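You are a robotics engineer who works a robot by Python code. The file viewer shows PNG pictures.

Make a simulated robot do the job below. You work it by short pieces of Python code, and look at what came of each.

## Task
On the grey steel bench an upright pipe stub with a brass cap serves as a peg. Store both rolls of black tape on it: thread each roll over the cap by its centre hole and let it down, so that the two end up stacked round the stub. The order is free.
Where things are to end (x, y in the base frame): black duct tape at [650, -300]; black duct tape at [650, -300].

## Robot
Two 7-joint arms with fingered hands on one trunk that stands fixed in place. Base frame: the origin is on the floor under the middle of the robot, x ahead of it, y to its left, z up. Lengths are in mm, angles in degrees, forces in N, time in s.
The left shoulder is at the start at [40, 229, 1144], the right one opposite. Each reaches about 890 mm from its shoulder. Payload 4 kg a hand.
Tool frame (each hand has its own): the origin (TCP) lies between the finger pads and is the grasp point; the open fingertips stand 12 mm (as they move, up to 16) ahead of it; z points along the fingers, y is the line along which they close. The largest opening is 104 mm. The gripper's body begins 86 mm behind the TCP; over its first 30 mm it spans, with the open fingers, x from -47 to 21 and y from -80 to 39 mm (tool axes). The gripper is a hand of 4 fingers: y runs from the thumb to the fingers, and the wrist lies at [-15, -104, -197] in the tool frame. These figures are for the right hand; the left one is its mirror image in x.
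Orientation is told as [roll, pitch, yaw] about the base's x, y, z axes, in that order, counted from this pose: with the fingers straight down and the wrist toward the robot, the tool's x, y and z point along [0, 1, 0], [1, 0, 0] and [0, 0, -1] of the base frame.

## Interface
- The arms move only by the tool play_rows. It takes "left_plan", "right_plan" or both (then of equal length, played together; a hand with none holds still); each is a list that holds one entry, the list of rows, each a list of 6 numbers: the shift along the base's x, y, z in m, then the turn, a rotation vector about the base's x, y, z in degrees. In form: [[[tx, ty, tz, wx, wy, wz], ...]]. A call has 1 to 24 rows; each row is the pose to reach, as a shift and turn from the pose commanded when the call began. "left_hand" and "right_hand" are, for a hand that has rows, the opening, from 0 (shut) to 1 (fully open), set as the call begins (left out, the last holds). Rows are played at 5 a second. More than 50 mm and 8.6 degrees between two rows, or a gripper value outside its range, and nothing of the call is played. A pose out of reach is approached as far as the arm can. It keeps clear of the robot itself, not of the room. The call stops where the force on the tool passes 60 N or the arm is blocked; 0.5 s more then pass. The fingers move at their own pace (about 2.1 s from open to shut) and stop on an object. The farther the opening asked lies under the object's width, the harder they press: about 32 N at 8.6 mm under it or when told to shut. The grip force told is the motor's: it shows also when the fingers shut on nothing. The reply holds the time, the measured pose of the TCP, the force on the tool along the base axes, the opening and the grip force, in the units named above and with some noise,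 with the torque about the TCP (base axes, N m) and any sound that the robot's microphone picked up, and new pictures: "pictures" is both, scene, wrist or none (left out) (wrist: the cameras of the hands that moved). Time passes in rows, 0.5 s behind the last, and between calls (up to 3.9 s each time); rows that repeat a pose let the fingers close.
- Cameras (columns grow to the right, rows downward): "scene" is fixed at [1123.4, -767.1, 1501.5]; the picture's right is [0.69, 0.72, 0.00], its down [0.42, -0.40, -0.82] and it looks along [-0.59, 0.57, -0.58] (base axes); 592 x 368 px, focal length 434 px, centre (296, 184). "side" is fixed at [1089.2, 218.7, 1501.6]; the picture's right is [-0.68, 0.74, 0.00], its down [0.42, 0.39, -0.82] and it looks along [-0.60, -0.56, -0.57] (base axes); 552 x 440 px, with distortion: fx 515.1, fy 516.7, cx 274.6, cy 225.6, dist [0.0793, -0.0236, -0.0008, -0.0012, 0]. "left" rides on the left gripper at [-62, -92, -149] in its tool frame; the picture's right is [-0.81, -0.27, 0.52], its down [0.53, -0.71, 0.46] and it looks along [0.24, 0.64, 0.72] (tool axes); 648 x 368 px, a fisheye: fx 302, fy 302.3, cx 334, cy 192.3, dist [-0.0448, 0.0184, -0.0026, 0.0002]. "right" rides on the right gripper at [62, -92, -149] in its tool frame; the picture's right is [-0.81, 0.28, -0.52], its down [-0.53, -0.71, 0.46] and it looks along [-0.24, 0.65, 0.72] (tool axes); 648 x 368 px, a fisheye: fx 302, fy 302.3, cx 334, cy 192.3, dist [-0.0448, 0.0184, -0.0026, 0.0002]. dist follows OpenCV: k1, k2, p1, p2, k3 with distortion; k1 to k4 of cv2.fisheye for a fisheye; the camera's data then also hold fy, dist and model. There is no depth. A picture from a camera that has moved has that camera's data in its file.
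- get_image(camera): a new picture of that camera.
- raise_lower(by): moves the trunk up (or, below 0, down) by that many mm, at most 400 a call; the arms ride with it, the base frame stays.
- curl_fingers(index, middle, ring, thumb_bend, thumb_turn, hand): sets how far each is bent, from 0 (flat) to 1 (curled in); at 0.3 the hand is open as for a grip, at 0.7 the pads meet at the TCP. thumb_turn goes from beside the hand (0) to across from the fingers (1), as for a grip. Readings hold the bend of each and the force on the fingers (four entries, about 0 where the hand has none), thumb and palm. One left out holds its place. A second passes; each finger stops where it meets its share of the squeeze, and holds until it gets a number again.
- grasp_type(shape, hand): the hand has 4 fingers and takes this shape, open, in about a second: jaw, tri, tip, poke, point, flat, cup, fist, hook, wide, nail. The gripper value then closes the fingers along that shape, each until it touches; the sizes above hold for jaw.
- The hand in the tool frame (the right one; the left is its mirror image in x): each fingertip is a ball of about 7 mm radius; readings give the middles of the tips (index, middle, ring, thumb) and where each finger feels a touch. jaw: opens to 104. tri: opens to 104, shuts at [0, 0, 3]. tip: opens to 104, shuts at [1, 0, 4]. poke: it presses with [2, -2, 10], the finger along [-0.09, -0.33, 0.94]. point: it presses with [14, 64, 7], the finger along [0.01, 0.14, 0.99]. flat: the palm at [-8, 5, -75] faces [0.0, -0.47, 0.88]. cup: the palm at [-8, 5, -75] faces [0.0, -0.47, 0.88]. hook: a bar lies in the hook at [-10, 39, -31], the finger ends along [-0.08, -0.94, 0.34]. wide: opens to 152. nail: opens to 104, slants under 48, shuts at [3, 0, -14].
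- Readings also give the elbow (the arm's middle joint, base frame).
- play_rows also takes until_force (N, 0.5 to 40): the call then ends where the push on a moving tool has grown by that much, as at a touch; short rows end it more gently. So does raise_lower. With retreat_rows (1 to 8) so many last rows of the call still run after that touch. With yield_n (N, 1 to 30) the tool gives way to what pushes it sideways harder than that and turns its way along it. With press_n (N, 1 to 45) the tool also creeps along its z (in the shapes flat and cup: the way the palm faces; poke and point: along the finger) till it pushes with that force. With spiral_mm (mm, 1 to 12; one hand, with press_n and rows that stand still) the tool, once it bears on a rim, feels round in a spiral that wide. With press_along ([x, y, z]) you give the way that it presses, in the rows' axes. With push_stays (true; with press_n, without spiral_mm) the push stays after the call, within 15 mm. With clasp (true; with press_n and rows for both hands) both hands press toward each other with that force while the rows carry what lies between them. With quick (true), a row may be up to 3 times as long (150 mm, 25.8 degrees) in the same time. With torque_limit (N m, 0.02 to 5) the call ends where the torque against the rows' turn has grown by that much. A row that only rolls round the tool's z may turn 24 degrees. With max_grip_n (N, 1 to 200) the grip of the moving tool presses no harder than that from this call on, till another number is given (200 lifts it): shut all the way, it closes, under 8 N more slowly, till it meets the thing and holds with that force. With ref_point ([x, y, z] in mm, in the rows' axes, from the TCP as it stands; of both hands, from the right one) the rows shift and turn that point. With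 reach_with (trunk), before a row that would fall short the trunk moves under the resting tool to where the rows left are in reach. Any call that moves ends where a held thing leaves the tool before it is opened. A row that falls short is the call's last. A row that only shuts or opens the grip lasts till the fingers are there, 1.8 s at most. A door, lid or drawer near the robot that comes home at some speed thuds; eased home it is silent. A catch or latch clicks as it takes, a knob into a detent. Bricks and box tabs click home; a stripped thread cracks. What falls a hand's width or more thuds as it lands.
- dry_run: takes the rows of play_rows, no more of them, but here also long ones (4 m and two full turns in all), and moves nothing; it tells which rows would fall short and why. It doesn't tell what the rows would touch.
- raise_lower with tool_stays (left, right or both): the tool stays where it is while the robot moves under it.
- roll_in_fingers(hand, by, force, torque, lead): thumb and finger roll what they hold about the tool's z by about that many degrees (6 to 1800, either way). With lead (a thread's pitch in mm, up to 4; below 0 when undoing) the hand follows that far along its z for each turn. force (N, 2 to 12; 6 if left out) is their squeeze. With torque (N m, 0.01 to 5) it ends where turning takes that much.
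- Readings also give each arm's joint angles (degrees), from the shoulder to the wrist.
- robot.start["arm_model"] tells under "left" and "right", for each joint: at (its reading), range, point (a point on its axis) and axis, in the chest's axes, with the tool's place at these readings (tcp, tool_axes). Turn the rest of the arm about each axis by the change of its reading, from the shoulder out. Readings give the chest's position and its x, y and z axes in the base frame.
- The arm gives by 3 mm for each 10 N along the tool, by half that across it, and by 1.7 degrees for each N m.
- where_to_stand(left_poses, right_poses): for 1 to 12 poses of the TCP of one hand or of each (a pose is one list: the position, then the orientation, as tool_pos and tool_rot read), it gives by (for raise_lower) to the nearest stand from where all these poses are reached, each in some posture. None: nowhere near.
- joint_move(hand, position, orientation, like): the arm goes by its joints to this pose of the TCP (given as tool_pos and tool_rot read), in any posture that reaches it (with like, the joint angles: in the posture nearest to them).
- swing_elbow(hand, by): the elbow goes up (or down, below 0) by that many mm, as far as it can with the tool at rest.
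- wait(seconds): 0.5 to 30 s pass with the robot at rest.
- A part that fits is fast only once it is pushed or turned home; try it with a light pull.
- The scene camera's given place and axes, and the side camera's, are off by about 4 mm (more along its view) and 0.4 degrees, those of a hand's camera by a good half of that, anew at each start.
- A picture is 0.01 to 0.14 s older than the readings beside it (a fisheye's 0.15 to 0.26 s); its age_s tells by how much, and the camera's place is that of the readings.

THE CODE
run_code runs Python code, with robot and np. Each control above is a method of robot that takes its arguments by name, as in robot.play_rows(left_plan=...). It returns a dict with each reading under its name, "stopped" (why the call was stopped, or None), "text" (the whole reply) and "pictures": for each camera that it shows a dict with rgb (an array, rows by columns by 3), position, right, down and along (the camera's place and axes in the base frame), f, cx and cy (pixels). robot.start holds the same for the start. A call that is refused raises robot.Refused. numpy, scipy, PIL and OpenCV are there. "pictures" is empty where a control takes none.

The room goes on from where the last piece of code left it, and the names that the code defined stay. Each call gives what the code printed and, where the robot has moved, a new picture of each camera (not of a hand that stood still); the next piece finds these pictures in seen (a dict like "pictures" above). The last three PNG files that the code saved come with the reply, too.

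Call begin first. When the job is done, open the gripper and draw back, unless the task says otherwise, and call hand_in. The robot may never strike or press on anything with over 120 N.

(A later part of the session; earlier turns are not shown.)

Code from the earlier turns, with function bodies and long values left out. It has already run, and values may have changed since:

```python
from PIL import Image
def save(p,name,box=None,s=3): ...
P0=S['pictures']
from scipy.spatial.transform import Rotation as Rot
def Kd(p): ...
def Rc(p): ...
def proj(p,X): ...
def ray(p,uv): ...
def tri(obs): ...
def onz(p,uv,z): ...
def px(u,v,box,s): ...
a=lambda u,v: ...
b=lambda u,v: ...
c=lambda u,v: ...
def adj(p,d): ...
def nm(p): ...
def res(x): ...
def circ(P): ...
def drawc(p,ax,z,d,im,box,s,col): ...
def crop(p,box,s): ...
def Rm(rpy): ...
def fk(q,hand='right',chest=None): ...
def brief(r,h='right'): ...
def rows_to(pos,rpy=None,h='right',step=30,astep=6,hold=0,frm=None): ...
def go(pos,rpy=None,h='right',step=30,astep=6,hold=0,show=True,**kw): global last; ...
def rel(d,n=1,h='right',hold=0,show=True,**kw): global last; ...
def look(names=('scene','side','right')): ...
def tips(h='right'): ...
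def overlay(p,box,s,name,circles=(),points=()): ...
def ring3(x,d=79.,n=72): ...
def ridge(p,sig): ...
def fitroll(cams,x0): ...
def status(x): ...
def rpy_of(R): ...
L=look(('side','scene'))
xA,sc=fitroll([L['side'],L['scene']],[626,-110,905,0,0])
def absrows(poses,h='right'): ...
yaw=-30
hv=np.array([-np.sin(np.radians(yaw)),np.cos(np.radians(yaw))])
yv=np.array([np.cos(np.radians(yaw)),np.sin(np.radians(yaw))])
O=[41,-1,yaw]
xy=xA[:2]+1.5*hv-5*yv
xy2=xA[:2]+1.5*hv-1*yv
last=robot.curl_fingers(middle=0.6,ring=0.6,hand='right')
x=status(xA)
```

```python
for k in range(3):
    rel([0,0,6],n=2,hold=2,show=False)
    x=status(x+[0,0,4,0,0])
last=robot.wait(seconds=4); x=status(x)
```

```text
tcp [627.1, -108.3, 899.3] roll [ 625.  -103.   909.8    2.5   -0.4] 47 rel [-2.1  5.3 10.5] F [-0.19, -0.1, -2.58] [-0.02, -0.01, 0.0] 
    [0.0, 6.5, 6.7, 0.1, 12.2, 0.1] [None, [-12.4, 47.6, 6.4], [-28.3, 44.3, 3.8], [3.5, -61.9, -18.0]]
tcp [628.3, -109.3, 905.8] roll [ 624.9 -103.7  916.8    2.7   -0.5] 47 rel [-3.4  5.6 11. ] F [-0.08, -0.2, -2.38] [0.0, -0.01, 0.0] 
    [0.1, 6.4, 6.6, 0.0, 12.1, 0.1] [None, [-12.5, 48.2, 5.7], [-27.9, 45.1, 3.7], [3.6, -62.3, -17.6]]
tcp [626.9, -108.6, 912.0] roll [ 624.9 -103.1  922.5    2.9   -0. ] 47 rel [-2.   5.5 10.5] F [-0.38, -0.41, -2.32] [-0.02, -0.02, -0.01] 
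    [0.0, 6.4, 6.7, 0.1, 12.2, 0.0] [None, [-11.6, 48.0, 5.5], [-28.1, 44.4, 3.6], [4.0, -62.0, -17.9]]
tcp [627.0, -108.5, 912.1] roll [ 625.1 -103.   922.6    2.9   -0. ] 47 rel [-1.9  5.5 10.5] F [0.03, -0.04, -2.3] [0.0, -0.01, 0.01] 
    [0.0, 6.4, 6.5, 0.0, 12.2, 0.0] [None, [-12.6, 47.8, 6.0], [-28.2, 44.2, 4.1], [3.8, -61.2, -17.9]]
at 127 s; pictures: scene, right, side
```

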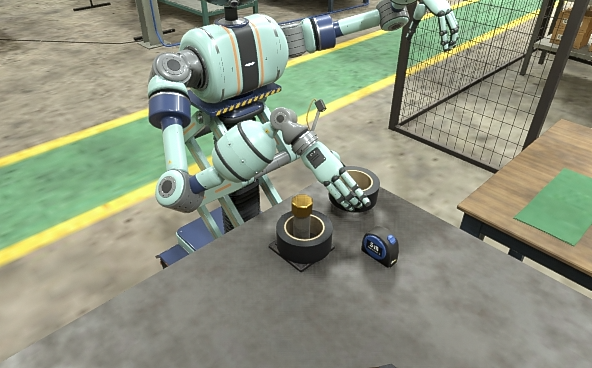

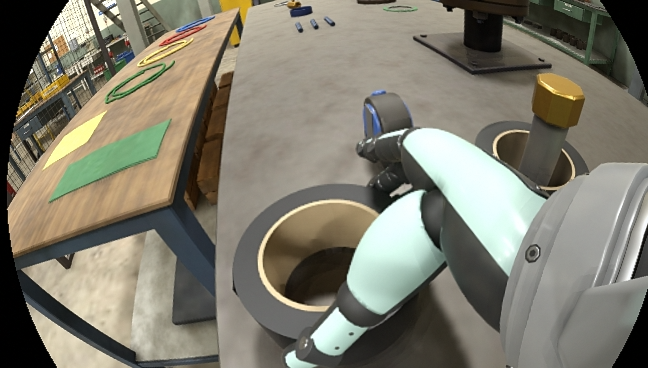

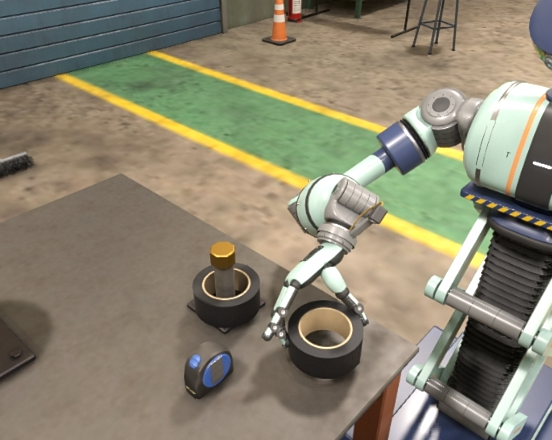

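```python
Rn=Rot.from_rotvec(np.radians([0,-2.9,0])).as_matrix()@Rm(last['right_tool_rot']); O=list(rpy_of(Rn)); print(O)
go([628,-112,970],O,step=6,hold=2,show=False); x=status(x+[0,-3,58,-3,0])
go([630,-120,1050],O,step=8,hold=2,show=False); x=status(x+[2,-8,80,0,0])
off=x[:2]-np.array(last['right_tool_pos'][:2]); tgt=np.array([651.5,-299.5])-off
go([tgt[0],tgt[1],1050],O,step=10,hold=3); x=status(np.array([651,-300,1060,0,0.]))
L=look(('side','scene','right'))
cs=[([651.3,-300.5],984,42,(255,0,0)),(x,x[2],76,(0,255,0))]
overlay(L['side'],(120,130,340,350),4,'a.png',cs)
overlay(L['scene'],(200,90,400,290),4,'b.png',cs)
```

```text
[np.float64(42.36102725884818), np.float64(-3.505801158685428), np.float64(-30.257450410581423)]
tcp [628.4, -112.3, 969.8] roll [ 625.7 -106.7  980.3    0.    -0.2] 44 rel [-2.7  5.6 10.5] F [0.05, -0.14, -2.18] [-0.06, 0.01, -0.02] 
    [0.0, 6.3, 6.6, 0.1, 12.2, 0.0] [None, [-11.8, 48.7, 6.4], [-28.2, 45.3, 3.6], [4.0, -61.6, -17.3]]
tcp [629.8, -119.7, 1049.9] roll [ 627.2 -114.8 1060.6    0.    -0.1] 41 rel [-2.6  4.9 10.7] F [-0.14, 0.19, -2.1] [-0.04, -0.01, -0.03] 
    [0.2, 6.4, 6.5, 0.0, 12.2, 0.1] [None, [-12.0, 47.7, 6.6], [-28.5, 44.9, 4.3], [3.9, -62.2, -17.3]]
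t 136.7 stopped None
  tool_pos [654.6, -306.2, 1051.4]
  tool_rot [42.5, -3.5, -30.3]
  ft_force [0.2, 0.2, -3.2]
  ft_torque [-0.01, -0.02, -0.02]
  gripper_width 141.0
  grip_force 12.6
  finger forces [0.0, 6.3, 6.5, 0.0, 12.1, 0.1]
  fingertips [[8.8, 85.2, -12.6], [-12.6, 52.0, 5.4], [-29.8, 47.2, 3.2], [3.3, -70.6, -3.5]]
  joint angles [60.5, 43.5, -17.7, 99.8, 50.2, -85.8, 67.6]
  elbow [278.8, -458.8, 947.8]
  left_mean force [0.35, -0.02, 0.01]
  right_mean force [0.14, 0.06, -2.32]
  right_touch [None, [-12.3, 47.6, 5.7], [-27.9, 44.9, 4.4], [4.2, -62.3, -16.9]]
  right joints allow a turn about the tool's z of [120.0, -130.0]
tcp [654.6, -306.2, 1051.4] roll [ 651.8 -299.7 1060.1   -0.1   -0.2] 48 rel [-2.8  6.5  8.7] F [0.14, 0.06, -2.32] [-0.01, -0.02, -0.02] 
    [0.0, 6.3, 6.5, 0.0, 12.1, 0.1] [None, [-12.3, 47.6, 5.7], [-27.9, 44.9, 4.4], [4.2, -62.3, -16.9]]
at 137 s; pictures: scene, right, side, a.png, b.png
```

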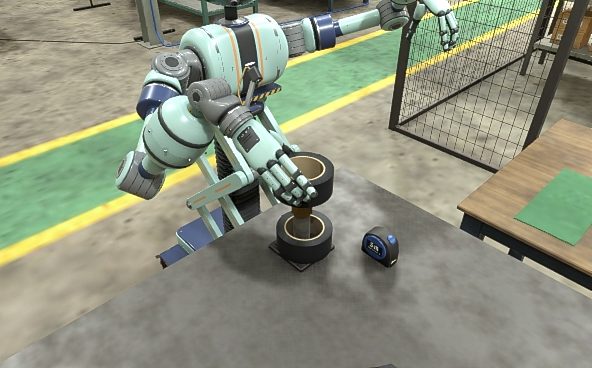

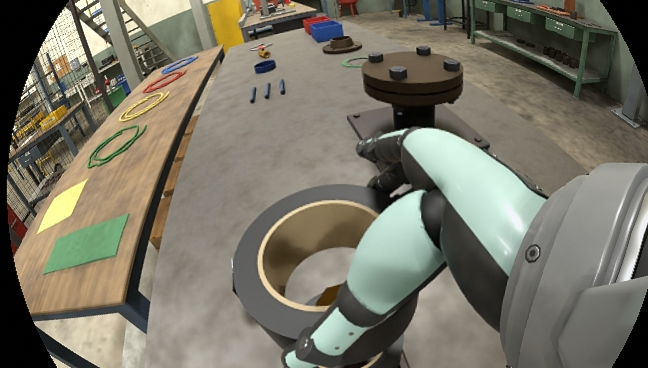

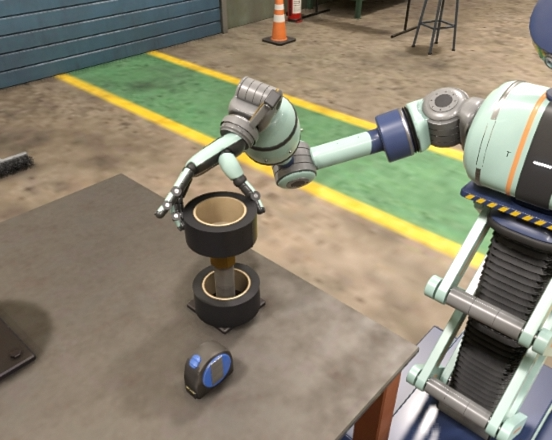

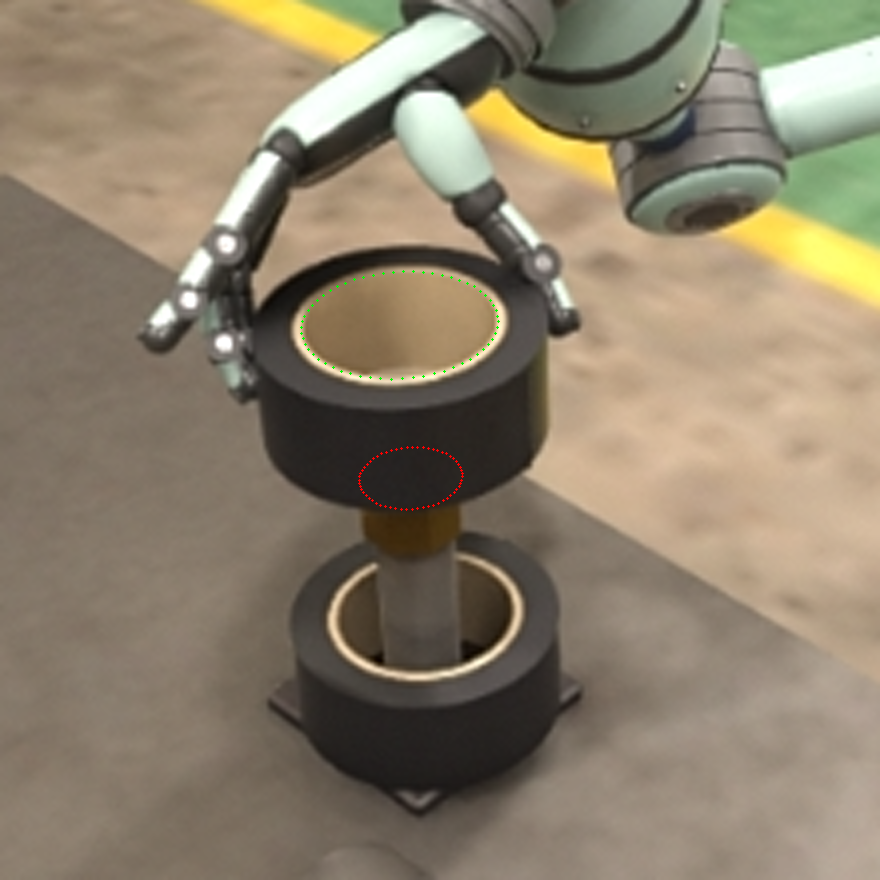

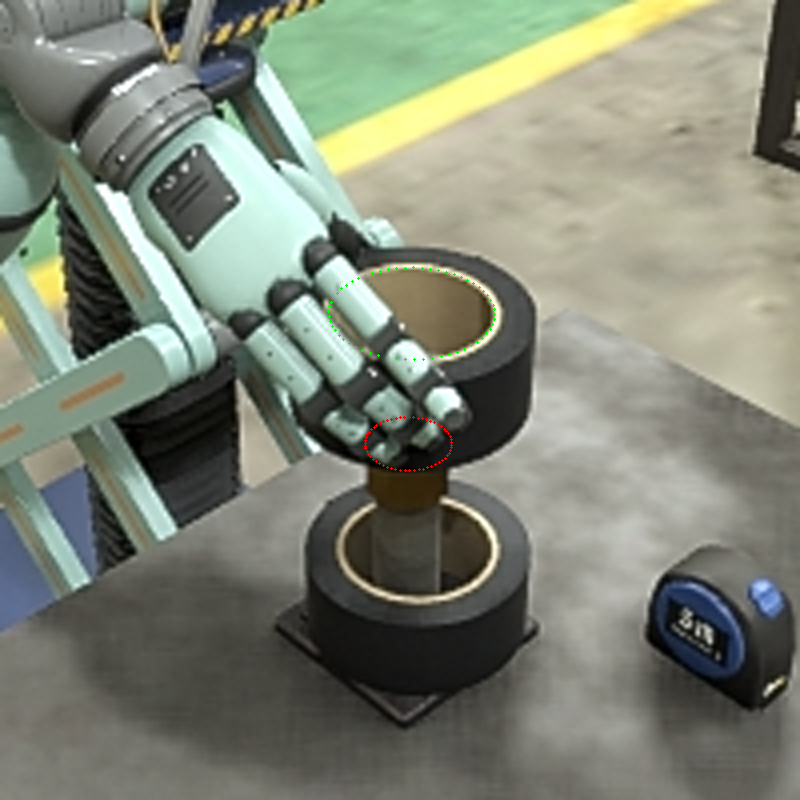

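```python
go([654,-305,1005],O,step=5,hold=1,until_force=3,show=False); print(last['stopped'])
if last['stopped'] is None:
    go([649,-299.5,975],O,step=4,hold=2,until_force=3,show=False); print(last['stopped']); x=status(np.array([647,-294,985,0,0.]))
if last['stopped'] is None:
    go([649,-299.5,947],O,step=2.5,hold=1,until_force=3); x=status(np.array([647,-294,964,0,0.]))
last=robot.wait(seconds=1); print(last['right_mean force'],last['right_ft_torque'],last['right_finger forces'])
```

```text
None
None
tcp [649.1, -299.1, 975.4] roll [ 647.1 -293.3  986.6    0.2    0.6] 53 rel [-2.   5.8 11.2] F [0.12, 0.13, -2.43] [-0.02, 0.0, 0.04] 
    [0.0, 6.3, 6.3, 0.0, 12.1, 0.0] [None, [-12.0, 48.1, 5.5], [-27.2, 45.2, 4.2], [3.5, -62.2, -17.1]]
t 145.0 stopped stopped in row 12 (right hand): the force on the tool changed by as much as was asked; the commanded pose now lies on the row's line, as far along as the tool got
  tool_pos [650.2, -298.1, 951.8]
  tool_rot [42.4, -3.6, -30.3]
  ft_force [0.8, 0.3, -1.0]
  ft_torque [-0.06, -0.05, 0.0]
  gripper_width 141.1
  grip_force 12.9
  finger forces [0.0, 6.5, 6.2, 0.0, 11.9, 0.0]
  fingertips [[8.8, 85.2, -12.6], [-12.6, 52.0, 5.4], [-29.8, 47.2, 3.2], [4.1, -71.3, -4.2]]
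  joint angles [45.3, 45.5, -16.7, 105.4, 46.4, -75.4, 69.5]
  elbow [236.8, -468.6, 895.1]
  right_touch [None, [-12.1, 48.6, 6.5], [-27.7, 44.5, 4.4], [5.1, -61.9, -16.9]]
  right joints allow a turn about the tool's z of [140.0, -150.0]
  stopped in row 12 (right hand) the force on the tool changed by as much as was asked; the commanded pose now lies on the row's line, as far along as the tool got
tcp [650.2, -298.1, 951.8] roll [ 647.4 -293.2  963.2   -0.3   -0.1] 48 rel [-2.8  4.9 11.4] F None [-0.06, -0.05, 0.0] 
    [0.0, 6.5, 6.2, 0.0, 11.9, 0.0] [None, [-12.1, 48.6, 6.5], [-27.7, 44.5, 4.4], [5.1, -61.9, -16.9]]
[-0.03, -0.48, -0.14] [-0.08, -0.09, 0.0] [0.0, 6.6, 6.3, 0.1, 12.0, 0.1]
at 146 s; pictures: scene, right, side
```

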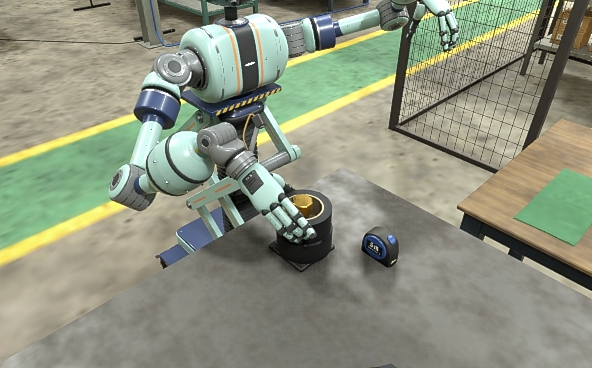

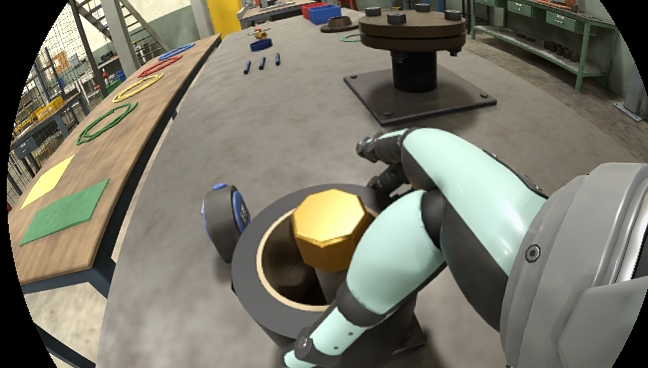

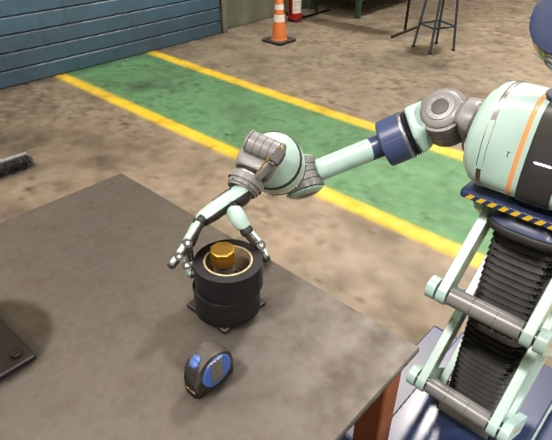

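```python
last=robot.curl_fingers(middle=0.12,ring=0.12,hand='right'); print(last['right_fingertips'],last['right_finger forces'])
d=-8*yv-4*hv
rel([d[0],d[1],1],n=4,hold=1,show=False); print(last['right_fingertips'],last['right_finger forces'])
rel([0,0,0],n=5,right_hand=1.0); x=status(x+[4,-3,0,0,0])
```

```text
[[8.8, 85.2, -12.6], [-13.5, 88.0, -2.8], [-33.9, 81.0, -8.7], [3.7, -72.1, -3.2]] [0.0, 0.0, 0.0, 0.1, 0.9, 0.0]
[[8.8, 85.2, -12.6], [-11.2, 89.0, -5.5], [-30.9, 83.8, -12.0], [5.1, -71.2, -4.4]] [0.0, 0.0, 0.0, 0.0, 0.1, 0.0]
t 150.9 stopped None
  tool_pos [639.8, -298.4, 951.9]
  tool_rot [42.3, -3.4, -30.1]
  ft_force [0.3, 0.2, 0.4]
  ft_torque [0.02, 0.0, 0.0]
  gripper_width 151.7
  grip_force 0.0
  finger forces [0.0, 0.0, 0.1, 0.0, 0.1, 0.0]
  fingertips [[6.0, 83.0, -14.2], [-10.6, 83.9, -12.5], [-26.3, 83.0, -16.1], [-0.2, -82.5, -15.3]]
  joint angles [44.1, 46.3, -15.9, 107.3, 46.8, -76.0, 70.4]
  elbow [230.7, -469.2, 892.4]
  left_mean force [-0.07, 0.05, 0.1]
  right_mean force [-0.05, 0.01, 0.11]
  right joints allow a turn about the tool's z of [130.0, -170.0]
tcp [639.8, -298.4, 951.9] roll [ 654.9 -295.3  963.7    0.1    0.2] 50 rel [15.1  3.1 11.8] F [-0.05, 0.01, 0.11] [0.02, 0.0, 0.0] 
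    [0.0, 0.0, 0.1, 0.0, 0.1, 0.0] None
at 151 s; pictures: scene, right, side
```

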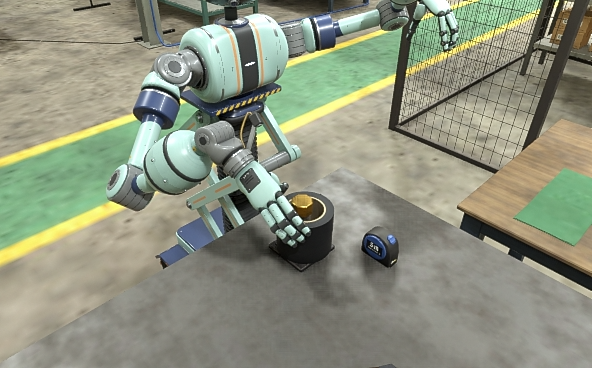

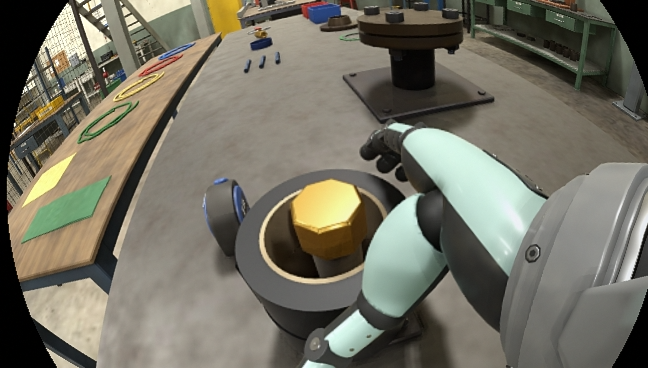

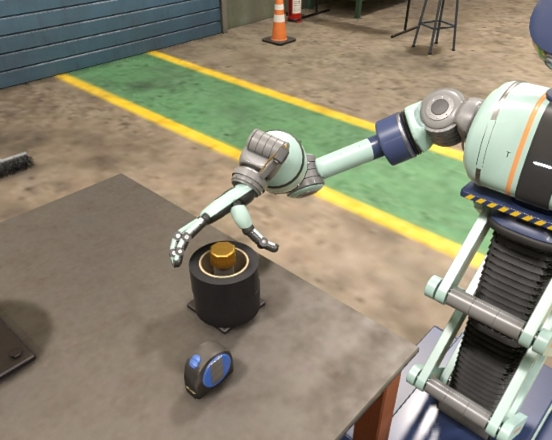

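```python
d=-25*hv
rel([d[0],d[1],50],n=10,hold=1,until_force=4,show=False); print(last['stopped'])
go([560,-420,1130],[35,0,-30],step=15,hold=1,show=False)
last=robot.wait(seconds=3); brief(last); x=status(x)
L=look(('side','scene','right'))
overlay(L['side'],(50,200,380,410),3,'a.png')
overlay(L['scene'],(220,150,420,300),5,'b.png')
a0=crop(P0['side'],(50,200,380,410),3).astype(int); a1=crop(L['side'],(50,200,380,410),3).astype(int)
Image.fromarray(((a0+a1)//2).astype(np.uint8)).save('c.png')
```

```text
None
t 159.6 stopped None
  tool_pos [558.6, -420.4, 1130.9]
  tool_rot [34.8, 0.1, -30.1]
  ft_force [0.2, 0.3, -0.8]
  ft_torque [0.0, 0.0, -0.01]
  gripper_width 151.7
  grip_force 0.0
  finger forces [0.1, 0.0, 0.0, 0.1, 0.1, 0.0]
  fingertips [[6.0, 83.0, -14.2], [-10.6, 83.9, -12.5], [-26.3, 83.0, -16.1], [-0.2, -82.5, -15.3]]
  joint angles [72.0, 56.6, -12.9, 94.9, 65.0, -102.9, 57.1]
  elbow [236.4, -512.5, 1014.9]
  left_mean force [-0.07, -0.15, -0.02]
  right_mean force [0.02, 0.1, 0.06]
tcp [558.6, -420.4, 1130.9] roll [ 654.4 -295.8  963.3    0.    -0.1] 66 rel [  95.8  124.6 -167.6] F [0.02, 0.1, 0.06] [0.0, 0.0, -0.01] 
    [0.1, 0.0, 0.0, 0.1, 0.1, 0.0] None
at 160 s; pictures: scene, right, side, a.png, b.png, c.png
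```

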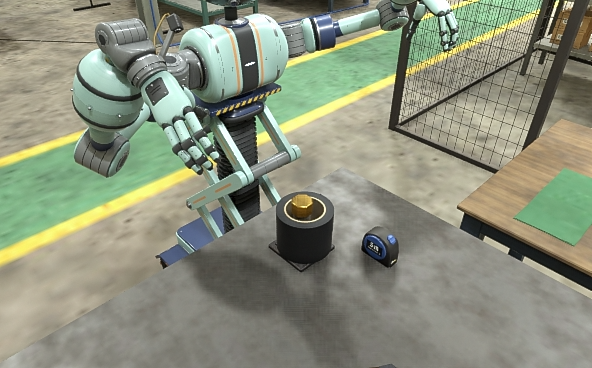

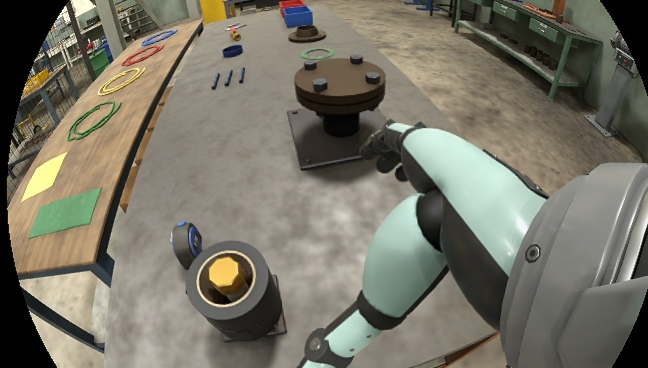

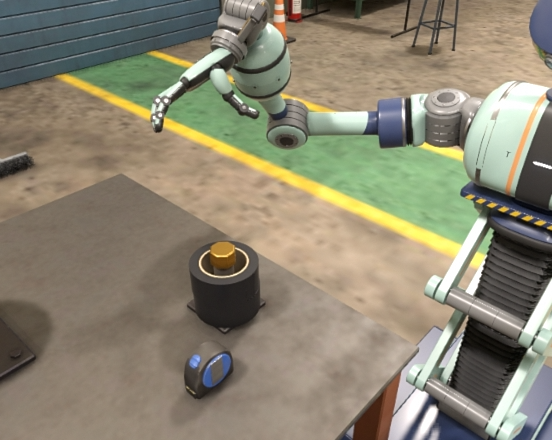

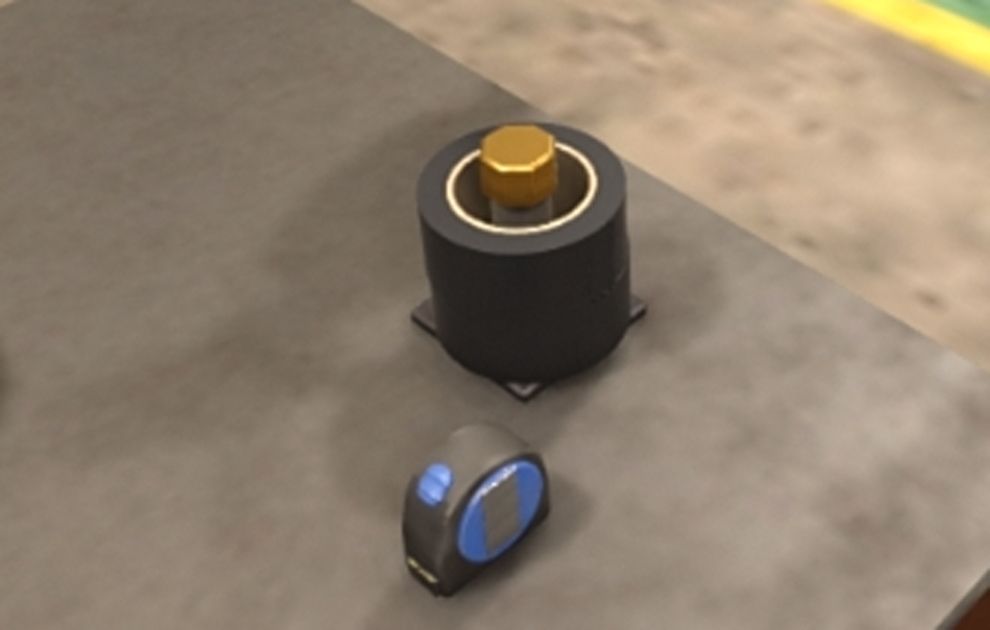

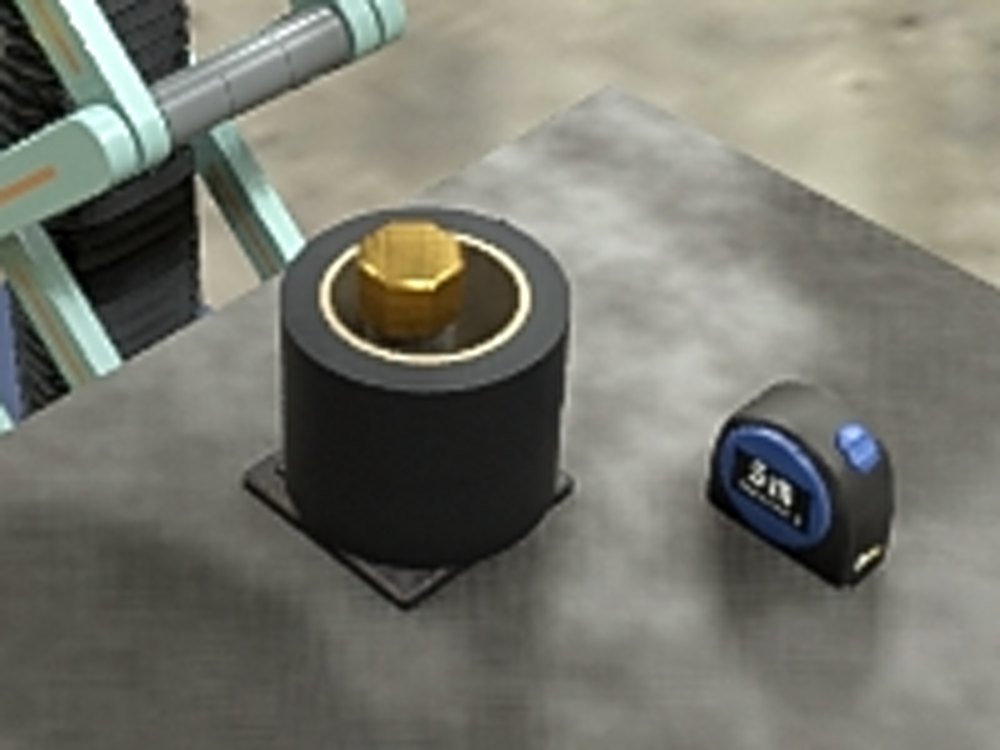

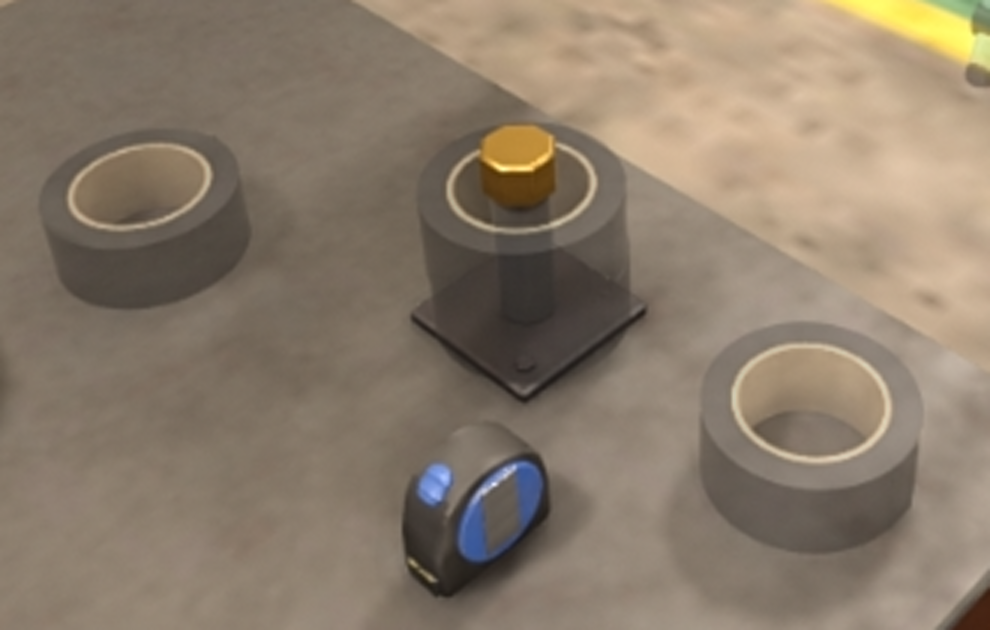

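Request:
hand_in()

```text
Handed in.
```

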